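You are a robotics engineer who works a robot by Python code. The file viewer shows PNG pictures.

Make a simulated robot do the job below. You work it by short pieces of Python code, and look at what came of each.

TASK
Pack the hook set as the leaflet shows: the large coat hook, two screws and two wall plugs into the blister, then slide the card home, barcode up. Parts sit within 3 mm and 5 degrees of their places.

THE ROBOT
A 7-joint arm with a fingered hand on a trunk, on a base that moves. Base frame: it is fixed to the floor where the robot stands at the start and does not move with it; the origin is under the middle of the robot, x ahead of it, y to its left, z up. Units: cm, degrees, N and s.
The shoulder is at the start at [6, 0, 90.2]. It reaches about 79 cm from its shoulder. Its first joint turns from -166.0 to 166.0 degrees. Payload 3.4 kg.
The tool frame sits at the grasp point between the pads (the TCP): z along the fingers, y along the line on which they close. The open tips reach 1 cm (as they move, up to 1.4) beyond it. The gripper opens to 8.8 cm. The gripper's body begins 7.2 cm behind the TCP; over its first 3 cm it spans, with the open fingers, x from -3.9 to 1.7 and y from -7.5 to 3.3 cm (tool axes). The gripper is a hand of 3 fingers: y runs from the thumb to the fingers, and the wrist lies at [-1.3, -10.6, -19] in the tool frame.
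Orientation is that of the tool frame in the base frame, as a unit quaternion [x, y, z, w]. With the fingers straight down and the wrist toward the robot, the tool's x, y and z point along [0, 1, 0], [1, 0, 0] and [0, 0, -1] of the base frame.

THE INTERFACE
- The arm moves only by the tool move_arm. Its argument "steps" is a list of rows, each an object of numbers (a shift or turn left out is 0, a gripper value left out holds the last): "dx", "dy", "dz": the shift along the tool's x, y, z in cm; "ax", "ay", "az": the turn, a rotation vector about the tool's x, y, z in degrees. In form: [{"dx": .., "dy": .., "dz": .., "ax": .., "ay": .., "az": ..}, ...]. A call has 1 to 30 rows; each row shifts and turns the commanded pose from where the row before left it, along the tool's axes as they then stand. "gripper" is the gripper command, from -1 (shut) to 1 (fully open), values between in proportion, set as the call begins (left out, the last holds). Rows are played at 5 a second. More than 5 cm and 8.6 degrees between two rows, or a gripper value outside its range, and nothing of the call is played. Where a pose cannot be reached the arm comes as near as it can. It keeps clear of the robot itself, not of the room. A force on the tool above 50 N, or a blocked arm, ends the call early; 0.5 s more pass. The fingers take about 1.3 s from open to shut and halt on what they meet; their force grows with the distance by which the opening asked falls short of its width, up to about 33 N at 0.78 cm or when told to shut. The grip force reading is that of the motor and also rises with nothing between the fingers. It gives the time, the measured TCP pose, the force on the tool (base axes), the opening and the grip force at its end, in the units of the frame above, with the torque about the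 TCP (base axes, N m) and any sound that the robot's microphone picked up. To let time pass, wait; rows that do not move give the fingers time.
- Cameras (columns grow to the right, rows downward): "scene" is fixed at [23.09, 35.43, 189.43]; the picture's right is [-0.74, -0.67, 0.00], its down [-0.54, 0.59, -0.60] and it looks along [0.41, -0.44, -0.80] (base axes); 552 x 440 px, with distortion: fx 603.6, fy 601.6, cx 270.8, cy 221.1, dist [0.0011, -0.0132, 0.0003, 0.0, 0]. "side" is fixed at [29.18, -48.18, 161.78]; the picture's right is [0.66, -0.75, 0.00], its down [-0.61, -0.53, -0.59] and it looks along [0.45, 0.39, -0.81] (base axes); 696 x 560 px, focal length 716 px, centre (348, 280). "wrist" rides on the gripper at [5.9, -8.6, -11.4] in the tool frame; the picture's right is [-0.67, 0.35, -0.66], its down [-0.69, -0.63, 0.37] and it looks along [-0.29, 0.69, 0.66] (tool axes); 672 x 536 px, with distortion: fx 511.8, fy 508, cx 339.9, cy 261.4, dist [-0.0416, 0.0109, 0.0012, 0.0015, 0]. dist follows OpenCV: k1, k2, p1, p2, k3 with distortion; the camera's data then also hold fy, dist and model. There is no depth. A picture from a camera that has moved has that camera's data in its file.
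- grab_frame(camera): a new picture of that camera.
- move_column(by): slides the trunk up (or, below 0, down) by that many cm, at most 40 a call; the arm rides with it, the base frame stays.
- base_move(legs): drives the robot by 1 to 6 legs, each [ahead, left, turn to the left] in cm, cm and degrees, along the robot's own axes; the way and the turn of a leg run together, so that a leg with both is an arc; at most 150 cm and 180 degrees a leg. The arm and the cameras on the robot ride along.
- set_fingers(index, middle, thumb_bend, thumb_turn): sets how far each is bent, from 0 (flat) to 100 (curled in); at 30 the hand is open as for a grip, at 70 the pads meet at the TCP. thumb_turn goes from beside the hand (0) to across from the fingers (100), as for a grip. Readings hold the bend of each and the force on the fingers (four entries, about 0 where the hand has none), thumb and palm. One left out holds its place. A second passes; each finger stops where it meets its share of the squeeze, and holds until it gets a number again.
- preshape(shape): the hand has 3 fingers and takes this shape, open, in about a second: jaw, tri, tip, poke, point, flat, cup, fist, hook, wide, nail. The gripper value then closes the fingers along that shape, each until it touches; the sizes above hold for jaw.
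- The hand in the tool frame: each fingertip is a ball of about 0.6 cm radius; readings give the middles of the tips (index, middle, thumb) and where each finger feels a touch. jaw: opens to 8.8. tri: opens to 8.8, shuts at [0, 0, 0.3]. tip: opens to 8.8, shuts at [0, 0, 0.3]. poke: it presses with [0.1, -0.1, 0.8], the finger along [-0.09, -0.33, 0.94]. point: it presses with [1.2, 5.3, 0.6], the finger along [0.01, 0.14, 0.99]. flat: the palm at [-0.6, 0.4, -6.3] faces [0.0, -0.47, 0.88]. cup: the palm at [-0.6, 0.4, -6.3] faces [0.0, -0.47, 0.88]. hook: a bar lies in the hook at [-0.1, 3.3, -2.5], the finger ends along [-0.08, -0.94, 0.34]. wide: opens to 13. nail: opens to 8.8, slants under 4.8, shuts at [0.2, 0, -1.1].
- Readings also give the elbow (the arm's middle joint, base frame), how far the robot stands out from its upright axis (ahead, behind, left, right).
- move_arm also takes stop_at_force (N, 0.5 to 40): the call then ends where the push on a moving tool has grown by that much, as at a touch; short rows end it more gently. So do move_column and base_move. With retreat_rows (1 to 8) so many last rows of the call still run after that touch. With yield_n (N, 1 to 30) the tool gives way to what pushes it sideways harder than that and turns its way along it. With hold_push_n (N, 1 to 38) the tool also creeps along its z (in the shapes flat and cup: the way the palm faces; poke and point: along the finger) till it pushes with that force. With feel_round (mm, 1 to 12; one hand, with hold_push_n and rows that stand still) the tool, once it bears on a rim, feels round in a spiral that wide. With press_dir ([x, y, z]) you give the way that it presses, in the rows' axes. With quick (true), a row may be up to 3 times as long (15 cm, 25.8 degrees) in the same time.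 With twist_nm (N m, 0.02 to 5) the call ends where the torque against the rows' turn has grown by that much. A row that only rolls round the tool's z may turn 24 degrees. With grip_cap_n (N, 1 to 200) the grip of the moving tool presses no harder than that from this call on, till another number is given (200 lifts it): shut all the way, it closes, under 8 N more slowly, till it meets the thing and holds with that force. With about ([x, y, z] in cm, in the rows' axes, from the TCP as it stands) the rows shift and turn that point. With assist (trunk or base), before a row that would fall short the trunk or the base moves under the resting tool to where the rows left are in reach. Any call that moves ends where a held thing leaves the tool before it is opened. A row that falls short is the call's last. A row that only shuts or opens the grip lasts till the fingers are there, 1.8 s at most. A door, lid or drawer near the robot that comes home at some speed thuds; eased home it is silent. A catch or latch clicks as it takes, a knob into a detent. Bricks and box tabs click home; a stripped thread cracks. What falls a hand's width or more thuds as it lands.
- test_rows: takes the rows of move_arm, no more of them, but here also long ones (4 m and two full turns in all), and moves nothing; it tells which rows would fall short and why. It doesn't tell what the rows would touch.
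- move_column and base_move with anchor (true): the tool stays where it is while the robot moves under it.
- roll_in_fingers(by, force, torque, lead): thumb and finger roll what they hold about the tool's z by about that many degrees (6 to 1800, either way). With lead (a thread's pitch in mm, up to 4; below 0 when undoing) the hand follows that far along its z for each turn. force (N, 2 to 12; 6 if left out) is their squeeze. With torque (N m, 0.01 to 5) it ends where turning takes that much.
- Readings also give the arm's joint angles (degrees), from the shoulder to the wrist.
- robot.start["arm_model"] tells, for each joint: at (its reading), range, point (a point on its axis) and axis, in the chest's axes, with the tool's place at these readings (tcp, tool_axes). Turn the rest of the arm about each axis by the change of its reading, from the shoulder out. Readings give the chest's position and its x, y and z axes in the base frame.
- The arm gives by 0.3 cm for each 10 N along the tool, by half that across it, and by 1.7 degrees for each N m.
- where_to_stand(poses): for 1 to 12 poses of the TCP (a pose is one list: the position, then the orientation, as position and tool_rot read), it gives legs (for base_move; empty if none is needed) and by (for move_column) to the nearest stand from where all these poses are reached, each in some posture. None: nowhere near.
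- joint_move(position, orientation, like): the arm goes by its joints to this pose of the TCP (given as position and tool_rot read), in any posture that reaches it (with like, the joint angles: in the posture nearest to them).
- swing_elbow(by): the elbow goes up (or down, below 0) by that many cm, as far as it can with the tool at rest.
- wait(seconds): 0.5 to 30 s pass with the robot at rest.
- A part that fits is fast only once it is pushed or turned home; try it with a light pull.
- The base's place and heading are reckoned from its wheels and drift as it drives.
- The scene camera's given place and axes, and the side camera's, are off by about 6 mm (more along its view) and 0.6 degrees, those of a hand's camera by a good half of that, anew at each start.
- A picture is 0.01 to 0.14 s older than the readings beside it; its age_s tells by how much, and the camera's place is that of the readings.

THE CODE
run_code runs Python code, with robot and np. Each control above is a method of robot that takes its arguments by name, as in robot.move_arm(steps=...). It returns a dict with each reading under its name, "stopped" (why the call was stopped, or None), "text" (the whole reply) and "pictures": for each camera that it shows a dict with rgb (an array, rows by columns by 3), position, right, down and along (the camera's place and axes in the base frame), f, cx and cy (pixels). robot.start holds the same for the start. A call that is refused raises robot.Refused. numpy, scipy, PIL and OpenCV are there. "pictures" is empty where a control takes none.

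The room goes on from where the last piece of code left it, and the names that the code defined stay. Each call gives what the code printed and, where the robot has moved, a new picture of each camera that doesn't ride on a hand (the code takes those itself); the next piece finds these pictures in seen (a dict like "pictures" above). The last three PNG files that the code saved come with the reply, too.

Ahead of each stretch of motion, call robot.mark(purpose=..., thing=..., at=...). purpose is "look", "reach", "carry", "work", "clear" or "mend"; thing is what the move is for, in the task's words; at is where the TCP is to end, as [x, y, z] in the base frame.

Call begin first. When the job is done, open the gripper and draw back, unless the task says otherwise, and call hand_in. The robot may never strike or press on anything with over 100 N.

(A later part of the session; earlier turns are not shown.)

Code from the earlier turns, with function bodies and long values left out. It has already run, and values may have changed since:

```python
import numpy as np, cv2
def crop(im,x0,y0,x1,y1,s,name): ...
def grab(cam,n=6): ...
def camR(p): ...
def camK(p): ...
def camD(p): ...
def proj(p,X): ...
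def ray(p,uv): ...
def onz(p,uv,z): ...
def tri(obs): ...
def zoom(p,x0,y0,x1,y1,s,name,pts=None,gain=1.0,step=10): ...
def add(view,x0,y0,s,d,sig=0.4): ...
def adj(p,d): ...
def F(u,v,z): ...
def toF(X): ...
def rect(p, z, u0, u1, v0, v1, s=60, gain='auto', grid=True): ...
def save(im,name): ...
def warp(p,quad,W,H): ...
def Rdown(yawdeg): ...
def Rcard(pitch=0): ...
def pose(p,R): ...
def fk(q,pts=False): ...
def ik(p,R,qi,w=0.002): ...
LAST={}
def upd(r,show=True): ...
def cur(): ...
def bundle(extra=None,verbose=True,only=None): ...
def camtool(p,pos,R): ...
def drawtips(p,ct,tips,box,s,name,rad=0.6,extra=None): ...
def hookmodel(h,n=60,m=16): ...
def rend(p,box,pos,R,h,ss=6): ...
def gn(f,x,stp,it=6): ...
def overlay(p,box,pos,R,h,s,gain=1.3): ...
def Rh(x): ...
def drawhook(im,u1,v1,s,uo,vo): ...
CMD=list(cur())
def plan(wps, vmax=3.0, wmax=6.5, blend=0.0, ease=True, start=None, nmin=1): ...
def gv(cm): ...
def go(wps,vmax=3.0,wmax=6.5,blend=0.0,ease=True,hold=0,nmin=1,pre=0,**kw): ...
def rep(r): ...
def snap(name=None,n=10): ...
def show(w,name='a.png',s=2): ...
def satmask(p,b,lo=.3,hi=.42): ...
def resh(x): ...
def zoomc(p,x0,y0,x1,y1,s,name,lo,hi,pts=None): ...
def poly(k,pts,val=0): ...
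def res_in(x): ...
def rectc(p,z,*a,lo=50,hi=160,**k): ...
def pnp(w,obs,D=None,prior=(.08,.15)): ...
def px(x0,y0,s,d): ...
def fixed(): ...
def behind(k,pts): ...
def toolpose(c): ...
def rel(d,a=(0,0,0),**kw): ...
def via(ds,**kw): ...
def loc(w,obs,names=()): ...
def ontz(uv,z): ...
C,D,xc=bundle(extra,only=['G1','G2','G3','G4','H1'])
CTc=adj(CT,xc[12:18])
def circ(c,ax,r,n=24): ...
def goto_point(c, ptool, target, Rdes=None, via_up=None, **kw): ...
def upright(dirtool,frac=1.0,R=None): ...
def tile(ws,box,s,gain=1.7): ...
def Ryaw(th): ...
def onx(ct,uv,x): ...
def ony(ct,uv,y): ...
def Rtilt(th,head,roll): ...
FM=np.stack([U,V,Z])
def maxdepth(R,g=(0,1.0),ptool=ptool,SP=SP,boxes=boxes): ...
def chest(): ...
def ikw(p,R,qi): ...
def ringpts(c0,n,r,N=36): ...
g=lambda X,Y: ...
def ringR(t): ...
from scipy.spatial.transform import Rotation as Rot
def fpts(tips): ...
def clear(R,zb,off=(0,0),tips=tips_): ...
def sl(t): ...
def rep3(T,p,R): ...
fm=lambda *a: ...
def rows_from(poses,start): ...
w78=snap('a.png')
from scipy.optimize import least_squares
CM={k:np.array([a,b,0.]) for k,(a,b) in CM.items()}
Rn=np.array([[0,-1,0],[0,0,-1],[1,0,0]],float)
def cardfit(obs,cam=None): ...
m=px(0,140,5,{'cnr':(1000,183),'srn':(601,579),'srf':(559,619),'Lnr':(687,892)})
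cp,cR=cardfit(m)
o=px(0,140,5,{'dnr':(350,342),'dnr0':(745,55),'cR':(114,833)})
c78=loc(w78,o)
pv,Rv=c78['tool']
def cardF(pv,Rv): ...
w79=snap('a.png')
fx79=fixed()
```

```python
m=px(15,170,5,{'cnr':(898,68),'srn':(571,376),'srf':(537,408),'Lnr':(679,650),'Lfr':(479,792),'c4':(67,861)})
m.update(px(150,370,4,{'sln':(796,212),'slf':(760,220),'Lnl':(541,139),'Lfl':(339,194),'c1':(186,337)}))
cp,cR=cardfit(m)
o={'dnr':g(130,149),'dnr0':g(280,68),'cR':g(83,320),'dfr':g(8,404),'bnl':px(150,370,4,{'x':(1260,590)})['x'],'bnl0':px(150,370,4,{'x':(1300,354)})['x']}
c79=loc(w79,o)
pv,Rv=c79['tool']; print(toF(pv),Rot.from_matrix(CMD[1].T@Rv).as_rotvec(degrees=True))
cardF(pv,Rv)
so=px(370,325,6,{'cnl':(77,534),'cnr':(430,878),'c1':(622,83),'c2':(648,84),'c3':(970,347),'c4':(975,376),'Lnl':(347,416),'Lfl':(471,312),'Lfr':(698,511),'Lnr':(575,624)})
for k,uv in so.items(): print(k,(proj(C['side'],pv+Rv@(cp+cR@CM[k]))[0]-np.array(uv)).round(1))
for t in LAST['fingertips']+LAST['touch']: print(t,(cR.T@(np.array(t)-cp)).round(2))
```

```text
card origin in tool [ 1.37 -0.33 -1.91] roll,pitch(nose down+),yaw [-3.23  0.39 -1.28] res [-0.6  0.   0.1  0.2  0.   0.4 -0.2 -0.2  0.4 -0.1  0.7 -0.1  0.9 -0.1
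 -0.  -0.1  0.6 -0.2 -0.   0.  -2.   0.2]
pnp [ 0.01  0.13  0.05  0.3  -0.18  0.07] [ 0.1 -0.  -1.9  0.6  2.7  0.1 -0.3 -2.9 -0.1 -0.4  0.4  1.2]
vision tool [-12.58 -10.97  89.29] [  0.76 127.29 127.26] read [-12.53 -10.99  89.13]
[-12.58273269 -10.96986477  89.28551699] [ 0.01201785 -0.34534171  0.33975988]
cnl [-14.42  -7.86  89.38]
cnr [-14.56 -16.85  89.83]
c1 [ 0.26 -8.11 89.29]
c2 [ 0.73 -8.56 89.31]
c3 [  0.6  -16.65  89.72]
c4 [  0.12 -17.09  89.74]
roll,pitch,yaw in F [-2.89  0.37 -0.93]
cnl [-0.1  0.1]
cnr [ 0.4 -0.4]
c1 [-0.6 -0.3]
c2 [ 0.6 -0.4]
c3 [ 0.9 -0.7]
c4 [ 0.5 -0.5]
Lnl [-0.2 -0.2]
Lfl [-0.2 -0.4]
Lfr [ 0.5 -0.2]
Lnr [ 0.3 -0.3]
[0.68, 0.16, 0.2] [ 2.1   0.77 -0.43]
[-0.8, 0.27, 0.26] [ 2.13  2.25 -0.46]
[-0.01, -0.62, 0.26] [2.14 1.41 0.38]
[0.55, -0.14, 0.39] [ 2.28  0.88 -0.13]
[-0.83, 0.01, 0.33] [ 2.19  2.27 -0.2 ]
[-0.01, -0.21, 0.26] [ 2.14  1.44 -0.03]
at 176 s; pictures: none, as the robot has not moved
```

```python
def tool_for(lead,v,zbot,pitch=0.0,yaw=0.0,roll=0.0):
    # tool pose (vision frame) that puts the middle of the card's leading edge (underside) at F(lead,v,zbot)
    Rc=FM.T@Rot.from_rotvec(np.radians([roll,pitch,yaw])).as_matrix()
    R=Rc@cR.T
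    p=F(lead,v,zbot)-R@(cp+cR@np.array([15.15,0,-0.15]))
    return p,R
def to_cmd(p,R):
    return p+(CMD[0]-pv), R@Rv.T@CMD[1]
pe,Re=to_cmd(*tool_for(-1.9,-0.01,87.6))
print(toF(pe),Rot.from_matrix(Rcard(0).T@Re).as_rotvec(degrees=True))
wps=[(F(-14.5,-6.8,89.2),Re),(F(-15.15,-1.2,88.5),Re),(pe,Re)]
rows,end,path=plan(wps,1.5,3.0,2.0)
print(len(rows),[toF(np.array(x)).round(1).tolist() for x in path])
t=robot.test_rows(steps=rows)['text']; print(t)
if 'every row is in reach' in t:
    r=go(wps,1.5,3.0,2.0,hold=1)
    w80=snap('a.png'); show(w80,'a.png',2)
```

```text
[-15.08373485   1.39307607  87.52671492] [ 0.37455971 -0.92978081  2.89444406]
11 [[-12.8, -10.4, 89.3], [-13.3, -9.4, 89.3], [-13.8, -8.2, 89.2], [-14.3, -6.9, 89.2], [-14.6, -5.6, 89.0], [-14.8, -4.3, 88.9], [-14.9, -2.9, 88.7], [-15.1, -1.6, 88.5], [-15.1, -0.3, 88.1], [-15.1, 0.8, 87.7], [-15.1, 1.4, 87.5]]
every row is in reach
fingertips at the last pose, as now bent (base frame): [[57.6, -18.9, 87.2], [57.7, -17.4, 87.2], [57.6, -18.2, 88.0]]
stopped None t 178.4 pos [ 57.14 -18.09  87.32] F [-15.29   1.45  87.32] err [-0.2   0.08 -0.21] [-0.06  0.12  0.1 ]
{'wrist_force': [0.0, -0.9, -0.2], 'torque': [0.0, 0.01, -0.02], 'finger_gap': 0.02, 'grasp_force': 14.2, 'shape': 'tri', 'bend': [69.0, 70.0, 70.0, 100.0], 'finger forces': [8.5, 7.2, 0.0, 0.1, 15.5, 0.0], 'fingertips': [[0.68, 0.16, 0.2], [-0.61, 0.36, 0.41], [-0.01, -0.62, 0.26]], 'touch': [[0.57, -0.03, 0.28], [-0.54, -0.05, 0.46], [0.06, -0.22, 0.29]], 'joint angles': [39.8, -7.4, 0.8, 140.1, 90.1, 28.4, 69.9], 'elbow': [18.92, 0.19, 116.17], "joints allow a turn about the tool's z of": [240.0, -10.0], 'chest position': [12.79, 0.16, 90.15]}
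at 178 s; pictures: scene, side, a.png
```

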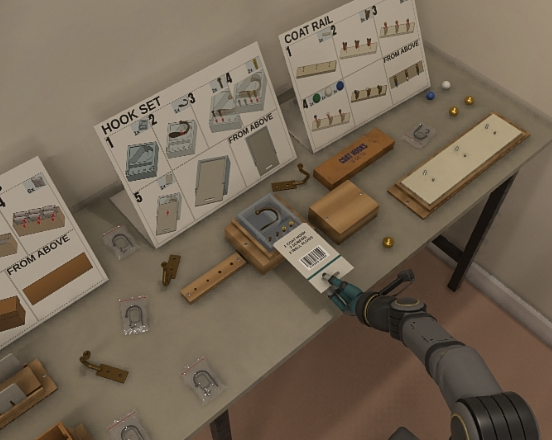

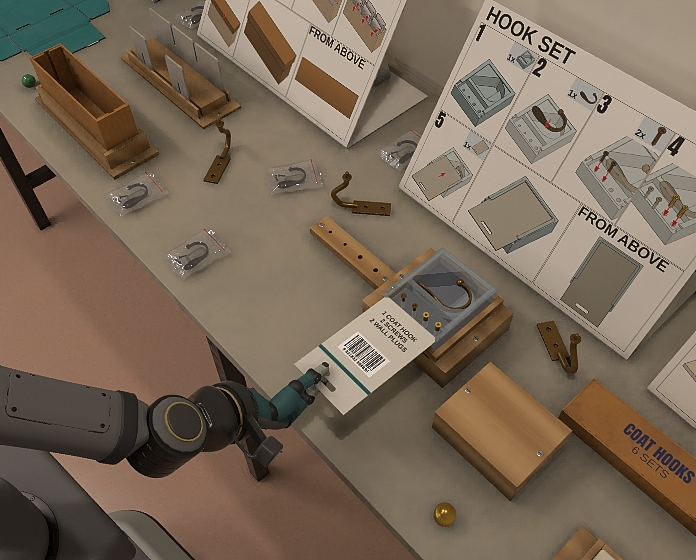

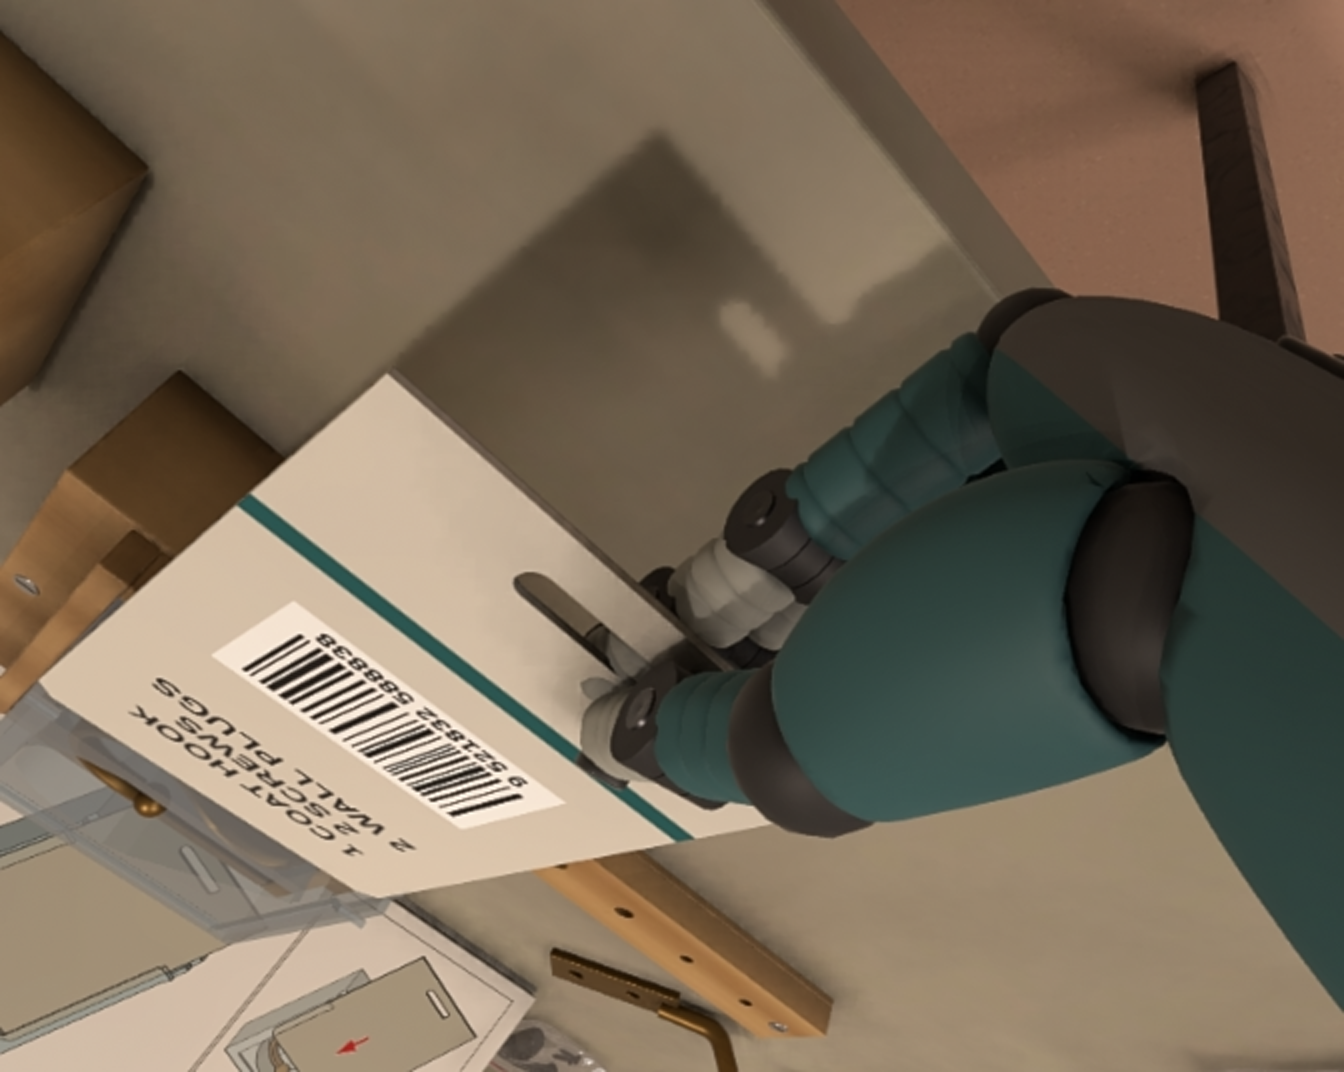

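```python
zoom(w80,0,170,210,420,5,'a.png',gain=1.3,step=10)
zoom(w80,130,370,430,536,4,'b.png',gain=1.3,step=10)
fx80=fixed()
zoom(fx80['side'],285,270,465,425,7,'c.png',gain=1.3,step=10)
```

```text
at 178 s; pictures: a.png, b.png, c.png
```

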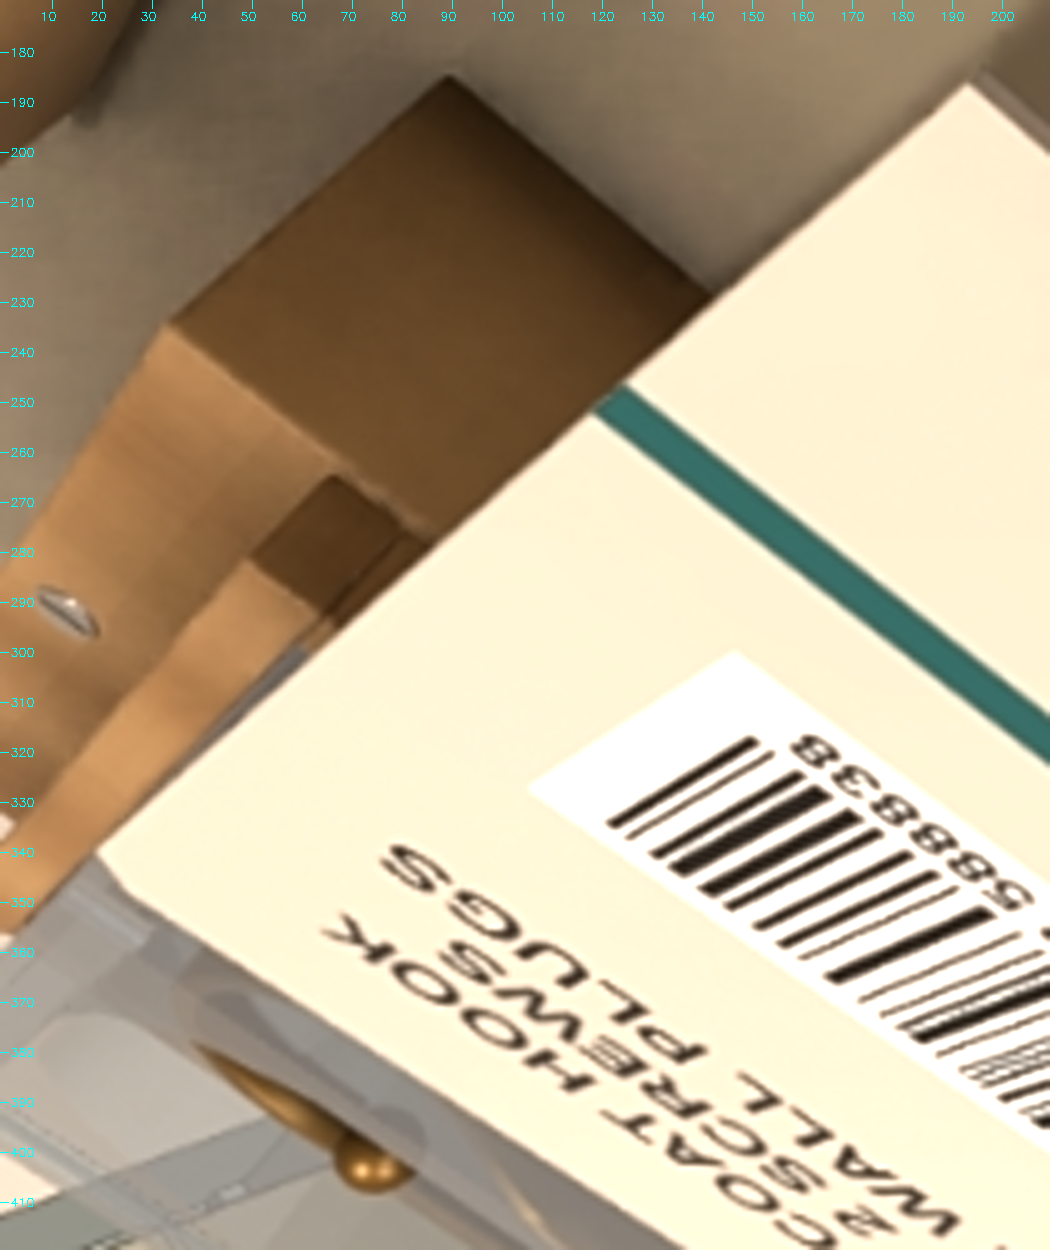

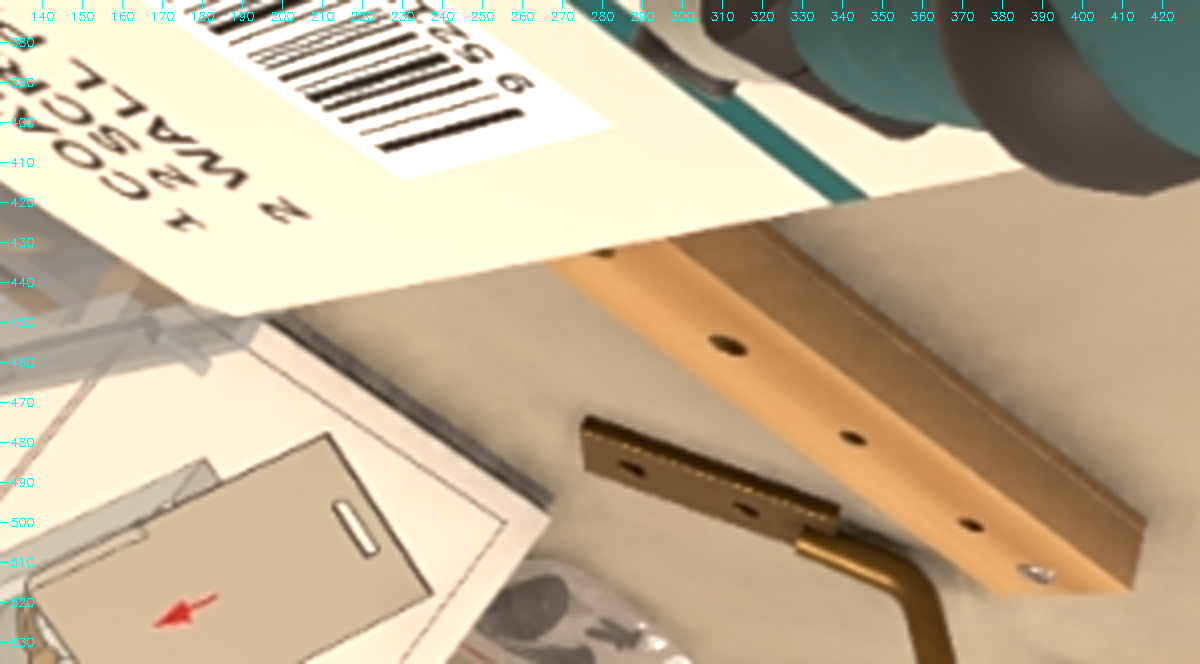

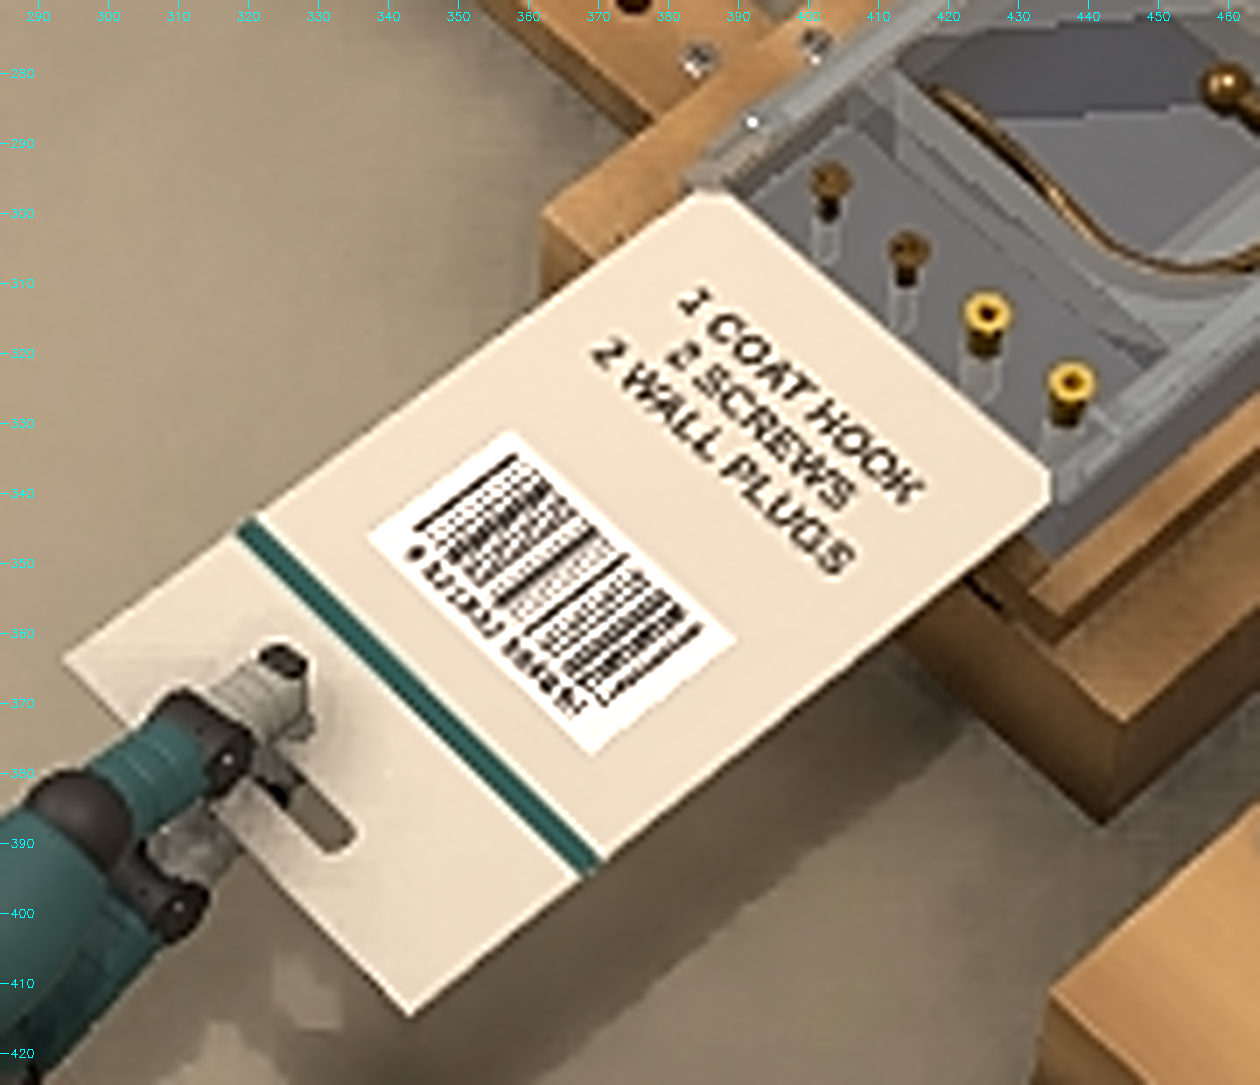

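```python
m=px(0,170,5,{'cnr':(967,84),'srn':(624,382),'srf':(590,413),'Lnr':(735,650),'Lfr':(527,789),'c4':(96,851),'c3':(127,893)})
m.update(px(130,370,4,{'sln':(870,198),'slf':(835,205),'Lnl':(614,126),'Lfl':(403,179),'c1':(240,317),'c2':(195,304)}))
cp,cR=cardfit(m)
D['bnr0']=F(-3.07,-7.44,80.3)
o=px(0,170,5,{'bnr':(166,323),'bnr0':(449,74)})
o.update(px(130,370,4,{'h1':(729,346),'q2':(852,438),'q1':(971,525),'hA':(1036,573),'hnl':(1133,591),'hfl':(998,595)}))
D['dnl0']=F(-8.02,-10.3,80.3); o['dnl0']=g(149,172)
c80=loc(w80,o)
pv,Rv=c80['tool']; print(toF(pv),Rot.from_matrix(CMD[1].T@Rv).as_rotvec(degrees=True))
cardF(pv,Rv)
so=px(285,270,7,{'cnl':(62,659),'cnr':(409,1017),'c1':(697,193),'c2':(728,193),'c3':(1049,472),'c4':(1050,503),'Lnl':(368,537),'Lfl':(510,429),'Lfr':(738,641),'Lnr':(592,756)})
for k,uv in so.items(): print(k,(proj(C['side'],pv+Rv@(cp+cR@CM[k]))[0]-np.array(uv)).round(1))
for k in ('c1','c2','c3','c4','cnr'):
    X,e=tri([(c80,m[k]),(C['side'],so[k])]); print(k,toF(X).round(2),np.round(e,1).tolist())
zoom(fx80['scene'],260,215,345,300,12,'a.png',gain=1.2,step=10)
```

```text
card origin in tool [ 1.35 -0.39 -1.97] roll,pitch(nose down+),yaw [-5.21  0.39 -2.63] res [ 0.  -0.5  0.2  0.2 -0.3  0.4 -0.5  0.  -0.1 -0.3  0.4  0.2  0.8  0.5
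  0.8 -0.1 -0.6  0.   0.3  0.3  0.6  0.2 -0.5 -0.2 -1.3 -0.7]
pnp [ 0.01  0.13 -0.01  0.05 -0.06  0.12] [ 0.5  0.3  0.3  0.5 -0.1 -0.2  0.3 -0.1 -0.1 -0.  -0.   0.5 -0.4  0.1
  0.2 -0.3 -1.2 -3.6]
vision tool [-15.21   1.47  87.53] [  -4.29 -126.85 -125.92] read [-15.29   1.45  87.32]
[-15.21370039   1.47334074  87.52881918] [ 0.04240493 -0.1585941  -0.09088564]
cnl [-17.04   4.56  87.65]
cnr [-17.29  -4.43  88.03]
c1 [-2.37  4.16 87.66]
c2 [-1.91  3.7  87.68]
c3 [-2.13 -4.39 88.02]
c4 [-2.61 -4.83 88.04]
roll,pitch,yaw in F [-2.4  -0.01 -1.56]
cnl [-0.7 -0.2]
cnr [-0.7 -0.5]
c1 [-0.3 -0.8]
c2 [ 0.4 -0.7]
c3 [ 0.4 -1. ]
c4 [ 0.2 -0.9]
Lnl [-0.9 -0.3]
Lfl [-0.4 -0.4]
Lfr [-0.5 -0.6]
Lnr [-0.6 -0.5]
c1 [-2.43  4.11 87.66] [[-0.8, -0.9], [-0.4, -0.3]]
c2 [-2.04  3.69 87.7 ] [[-0.6, -0.6], [-0.3, -0.2]]
c3 [-2.29 -4.45 88.06] [[-0.2, -0.4], [-0.1, -0.1]]
c4 [-2.72 -4.88 88.06] [[-0.4, -0.7], [-0.2, -0.2]]
cnr [-17.23  -4.46  87.96] [[-0.6, -1.8], [-0.1, -0.4]]
at 178 s; pictures: a.png
```

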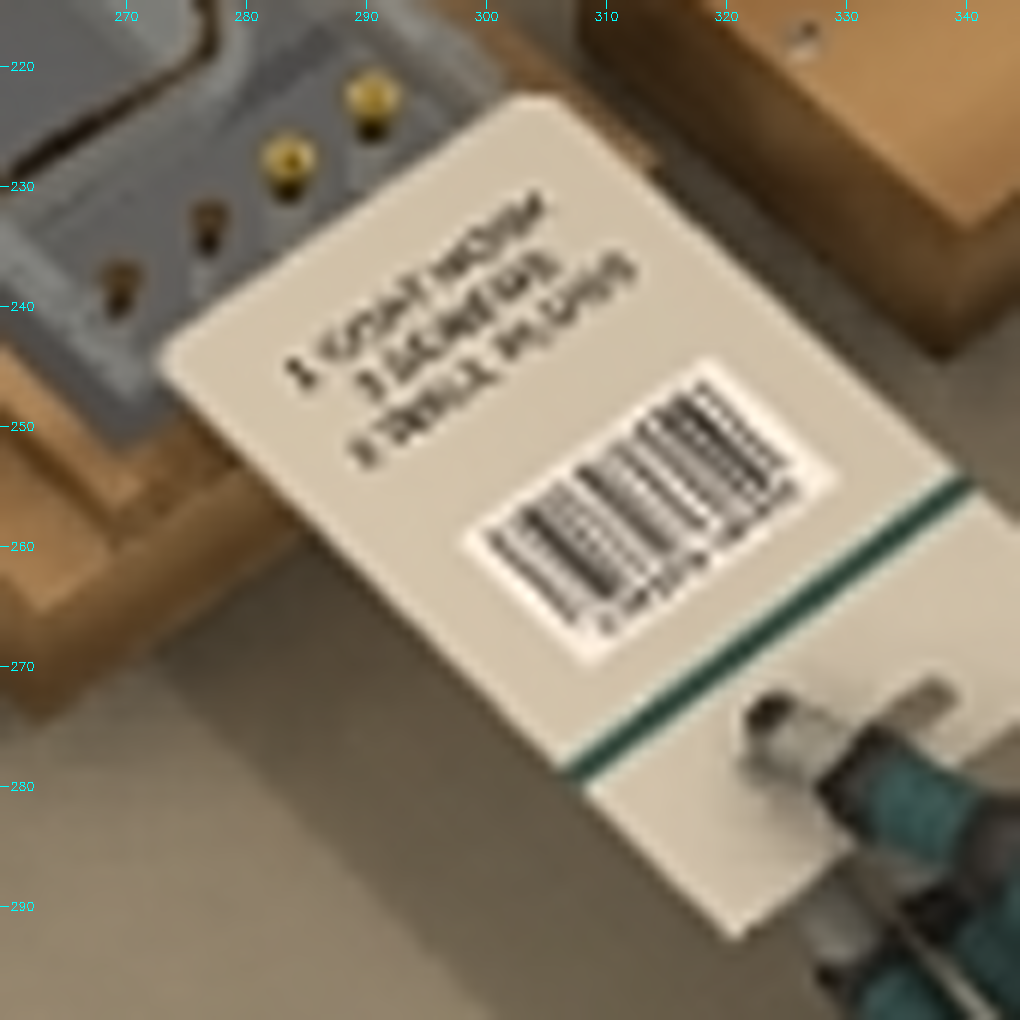

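```python
print(toF(pv+Rv@(cp+cR@np.array([15.15,0,-0.15]))))
robot.mark(purpose="work",thing="card",at=[float(x) for x in F(-4.5,1.4,87.1)])
p1_,R1_=to_cmd(*tool_for(-1.85,0.01,87.42,roll=0.1))
p2_,R2_=to_cmd(*tool_for(-1.25,0.02,87.29,roll=0.2,yaw=0.1))
print(toF(p1_),toF(p2_),toF(CMD[0]))
r=go([(p1_,R1_),(p2_,R2_)],0.3,1.0,blend=0.2,hold=1,stop_at_force=4)
w81=snap('a.png')
zoom(w81,0,170,210,420,5,'a.png',gain=1.3,step=10)
zoom(w81,130,370,430,536,4,'b.png',gain=1.3,step=10)
fx81=fixed()
zoom(fx81['side'],285,270,465,425,7,'c.png',gain=1.3,step=10)
```

```text
[-2.01939603 -0.35248444 87.69959255]
[-14.95917926   1.40226368  87.32211496] [-14.36172914   1.38931976  87.19464482] [-15.08373485   1.39307607  87.52671492]
stopped None t 180.2 pos [ 57.95 -18.21  87.21] F [-14.47   1.42  87.21] err [-0.1   0.04  0.02] [-0.09 -0.18  0.1 ]
{'wrist_force': [-1.0, 0.5, -0.5], 'torque': [-0.01, -0.01, 0.0], 'finger_gap': 0.02, 'grasp_force': 14.3, 'shape': 'tri', 'bend': [69.0, 71.0, 70.0, 100.0], 'finger forces': [8.4, 7.1, 0.0, 0.1, 15.4, 0.0], 'fingertips': [[0.68, 0.16, 0.2], [-0.82, 0.3, 0.42], [-0.01, -0.62, 0.26]], 'touch': [[0.67, -0.13, 0.2], [-0.74, -0.03, 0.38], [-0.08, -0.2, 0.27]], 'joint angles': [40.0, -4.4, 0.1, 137.9, 89.2, 31.8, 70.7], 'elbow': [19.77, -0.85, 116.38], "joints allow a turn about the tool's z of": [240.0, -10.0], 'chest position': [12.79, 0.16, 90.15]}
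at 180 s; pictures: scene, side, a.png, b.png, c.png
```

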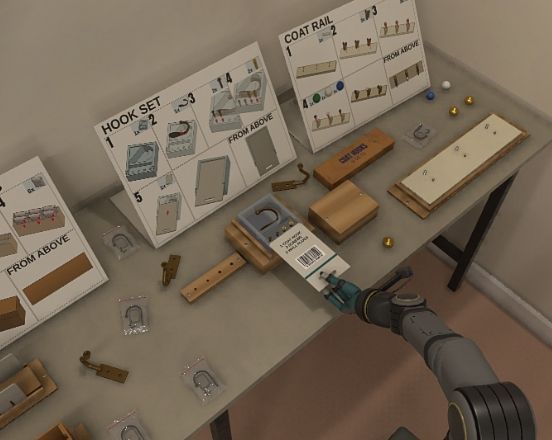

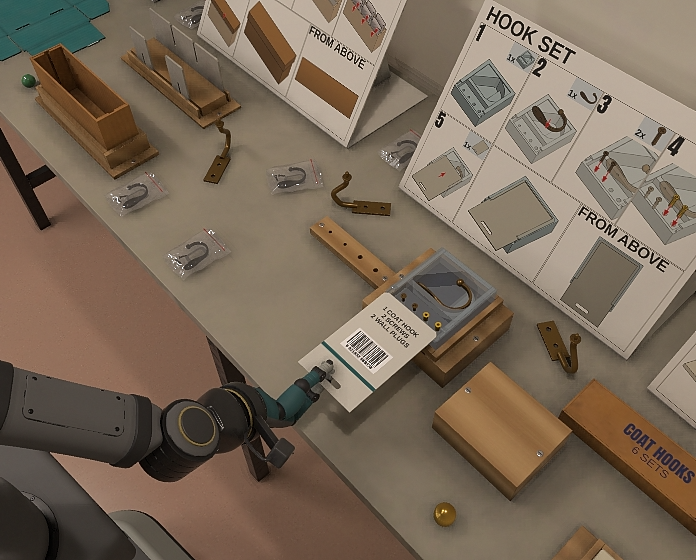

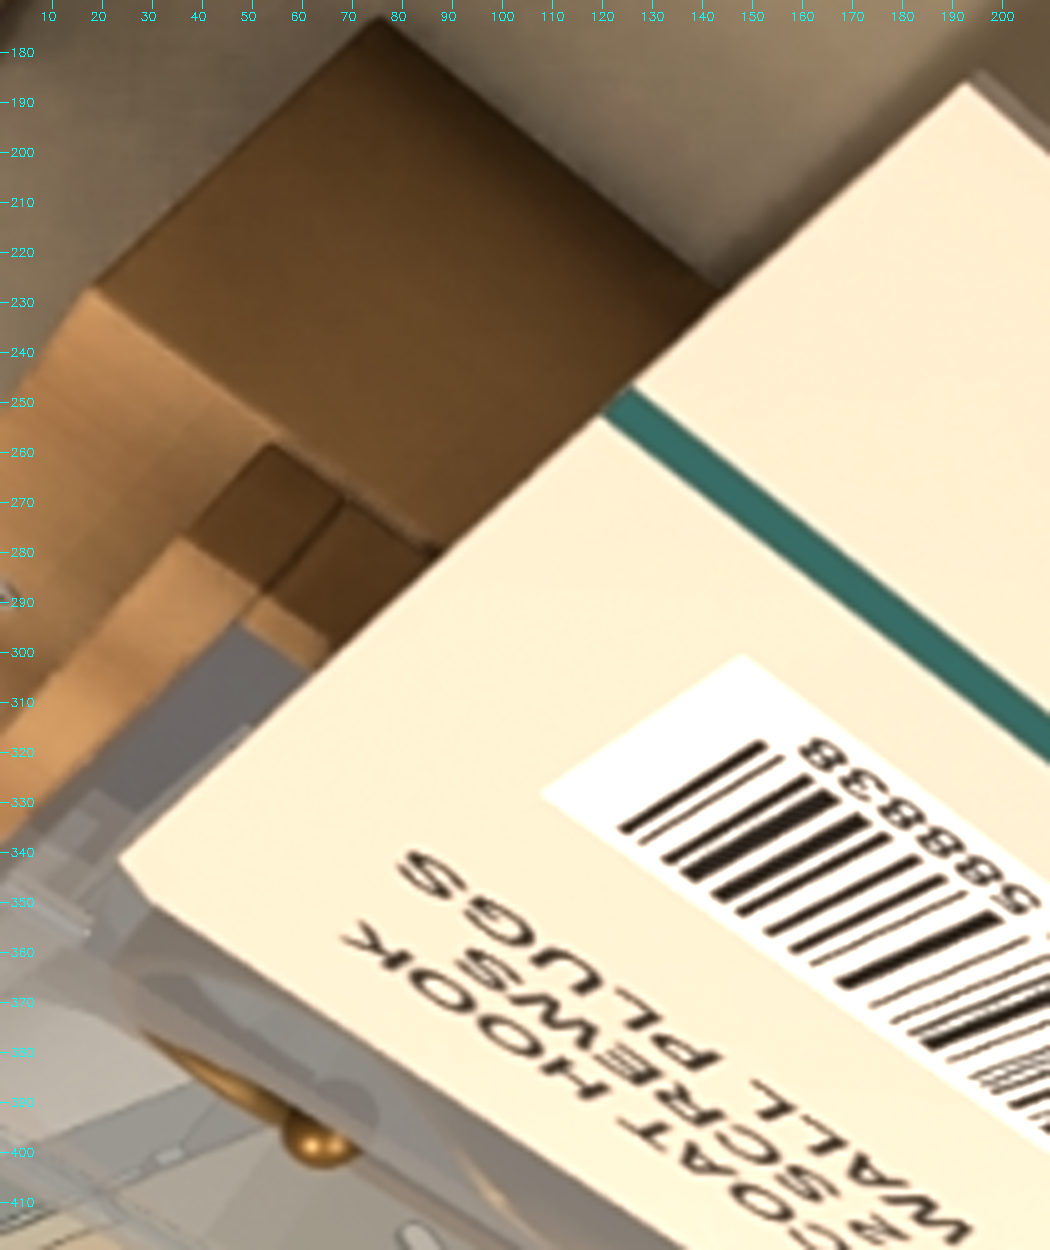

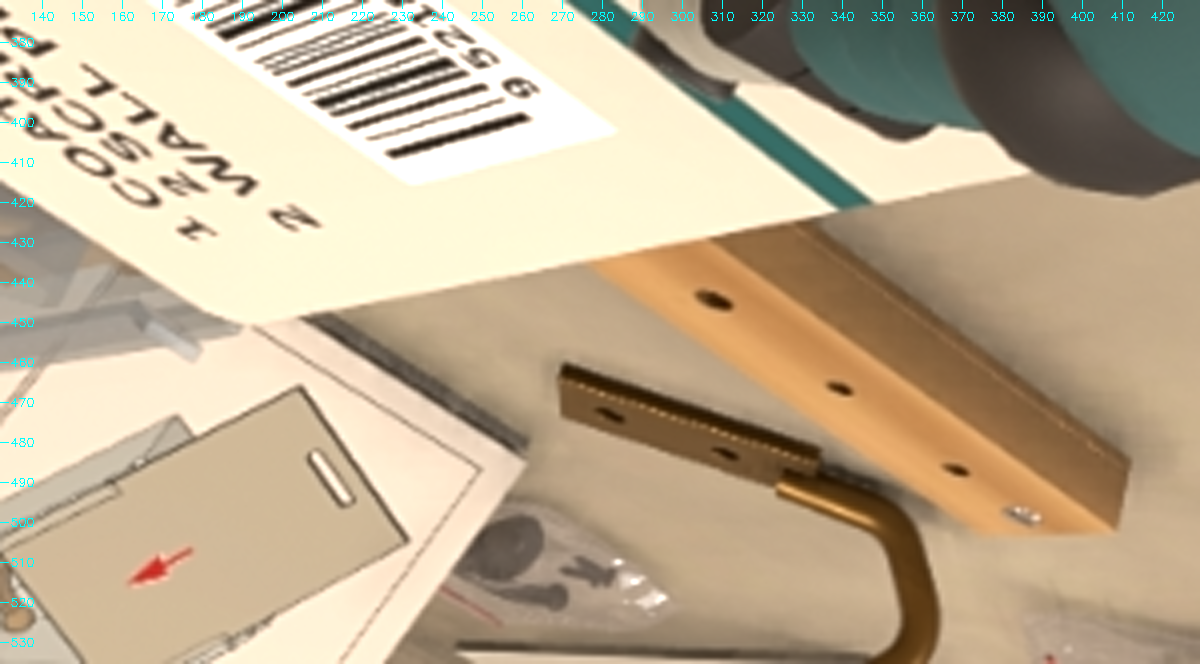

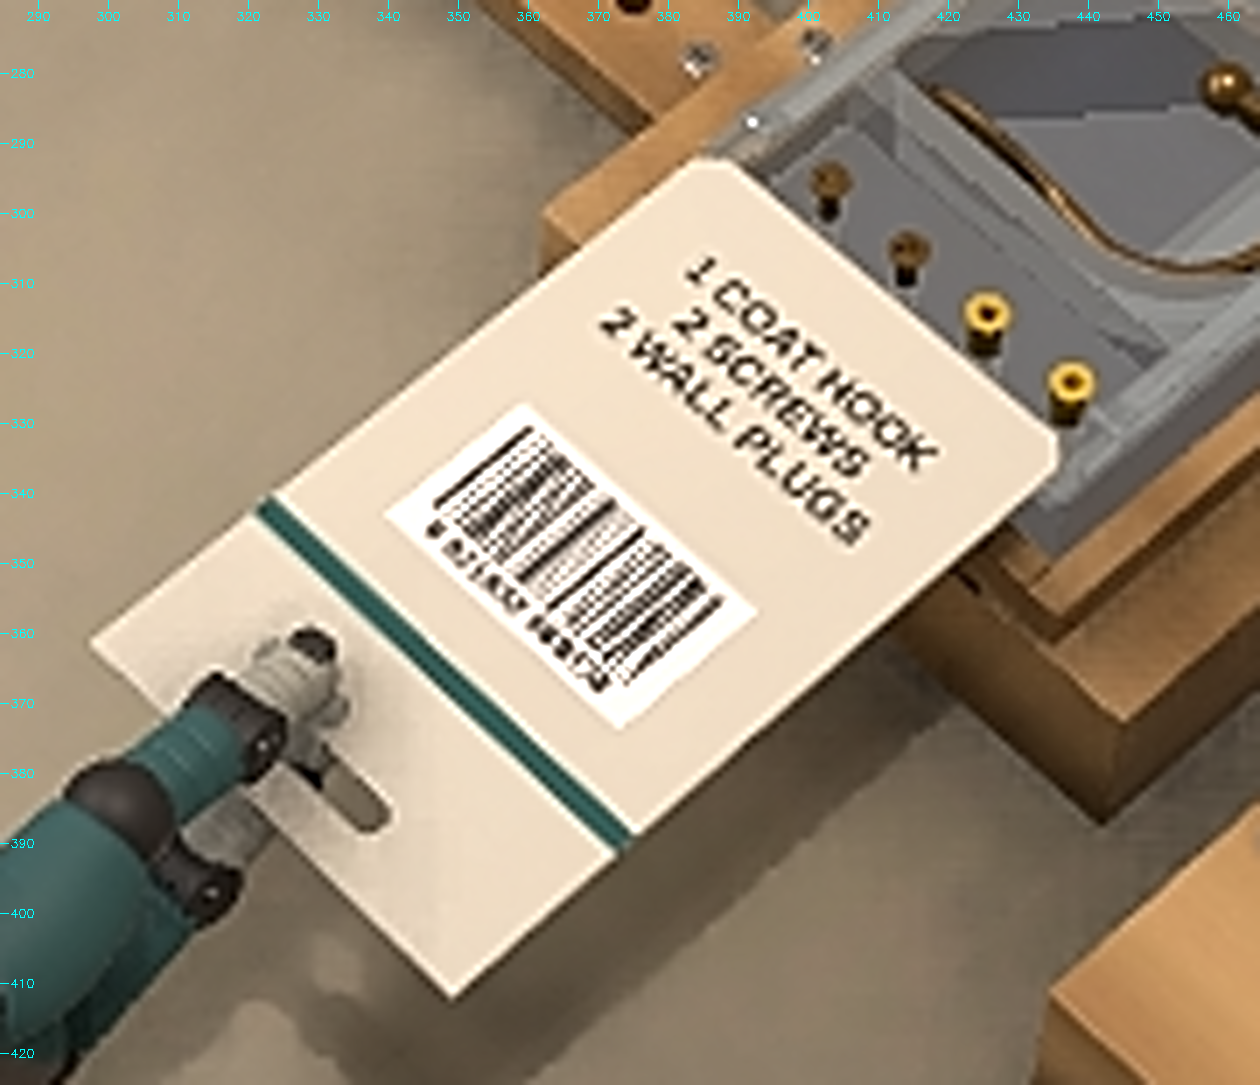

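```python
m=px(0,170,5,{'cnr':(965,82),'srn':(631,384),'srf':(597,416),'Lnr':(743,654),'Lfr':(539,792),'c4':(118,858),'c3':(149,900)})
m.update(px(130,370,4,{'sln':(874,203),'slf':(839,211),'Lnl':(619,131),'Lfl':(412,186),'c1':(255,326),'c2':(210,313)}))
cp,cR=cardfit(m)
o=px(0,170,5,{'bnr':(88,288),'bnr0':(379,16)})
o.update(px(130,370,4,{'h1':(714,300),'q2':(839,388),'q1':(956,469),'hA':(1022,515),'hnl':(1117,531),'hfl':(982,535)}))
c81=loc(w81,o)
pv,Rv=c81['tool']; print(toF(pv),Rot.from_matrix(CMD[1].T@Rv).as_rotvec(degrees=True))
cardF(pv,Rv)
so=px(285,270,7,{'cnl':(88,641),'cnr':(451,1000),'c1':(700,158),'c2':(730,159),'c3':(1057,434),'c4':(1059,464),'Lnl':(383,513),'Lfl':(523,402),'Lfr':(759,611),'Lnr':(619,730)})
for k,uv in so.items(): print(k,(proj(C['side'],pv+Rv@(cp+cR@CM[k]))[0]-np.array(uv)).round(1))
for k in ('c1','c2','c3','c4','cnr'):
    X,e=tri([(c81,m[k]),(C['side'],so[k])]); print(k,toF(X).round(2),np.round(e,1).tolist())
zoom(fx81['scene'],250,205,335,290,12,'a.png',gain=1.2,step=10)
zoom(w81,0,300,70,380,14,'b.png',gain=1.6,step=10)
zoom(w81,130,415,220,475,14,'c.png',gain=1.3,step=10)
```

```text
card origin in tool [ 1.37 -0.38 -1.96] roll,pitch(nose down+),yaw [-4.59  0.49 -1.91] res [-0.4 -0.4  0.1  0.2 -0.1  0.2 -0.4 -0.2  0.2  0.1  0.6  0.3  1.   0.6
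  1.1 -0.  -0.2 -0.   0.4  0.3  0.4  0.  -1.1 -0.3 -1.9 -0.8]
pnp [ 0.02  0.19  0.02  0.07 -0.06  0.11] [ 0.  -0.  -0.1  0.1  0.1  0.   0.1 -0.1  0.1  0.1 -0.3  0.2  0.  -0.
 -0.  -0.3]
vision tool [-14.46   1.51  87.22] [  -9.11 -126.42 -125.19] read [-14.47   1.42  87.21]
[-14.46132858   1.50923154  87.22426814] [ 0.2063489  -0.26552011 -0.04935484]
cnl [-16.42   4.52  87.52]
cnr [-16.28  -4.48  87.38]
c1 [-1.74  4.76 87.55]
c2 [-1.27  4.31 87.54]
c3 [-1.14 -3.78 87.42]
c4 [-1.6  -4.24 87.41]
roll,pitch,yaw in F [ 0.87 -0.09  0.93]
cnl [-0.1  0. ]
cnr [ 0.2 -0.8]
c1 [-0.5 -0.8]
c2 [ 0.3 -0.9]
c3 [ 0.8 -0.8]
c4 [ 0.6 -0.5]
Lnl [ 0.2 -0.3]
Lfl [-0.  -0.6]
Lfr [ 0.  -0.5]
Lnr [ 0.2 -0.4]
c1 [-1.79  4.71 87.53] [[-1.2, -1.1], [-0.5, -0.3]]
c2 [-1.42  4.29 87.56] [[-1.0, -0.9], [-0.4, -0.3]]
c3 [-1.33 -3.83 87.48] [[0.2, 0.2], [0.1, 0.1]]
c4 [-1.74 -4.27 87.46] [[0.1, 0.1], [0.0, 0.0]]
cnr [-16.37  -4.51  87.44] [[-0.7, -1.6], [-0.1, -0.3]]
at 180 s; pictures: a.png, b.png, c.png
```

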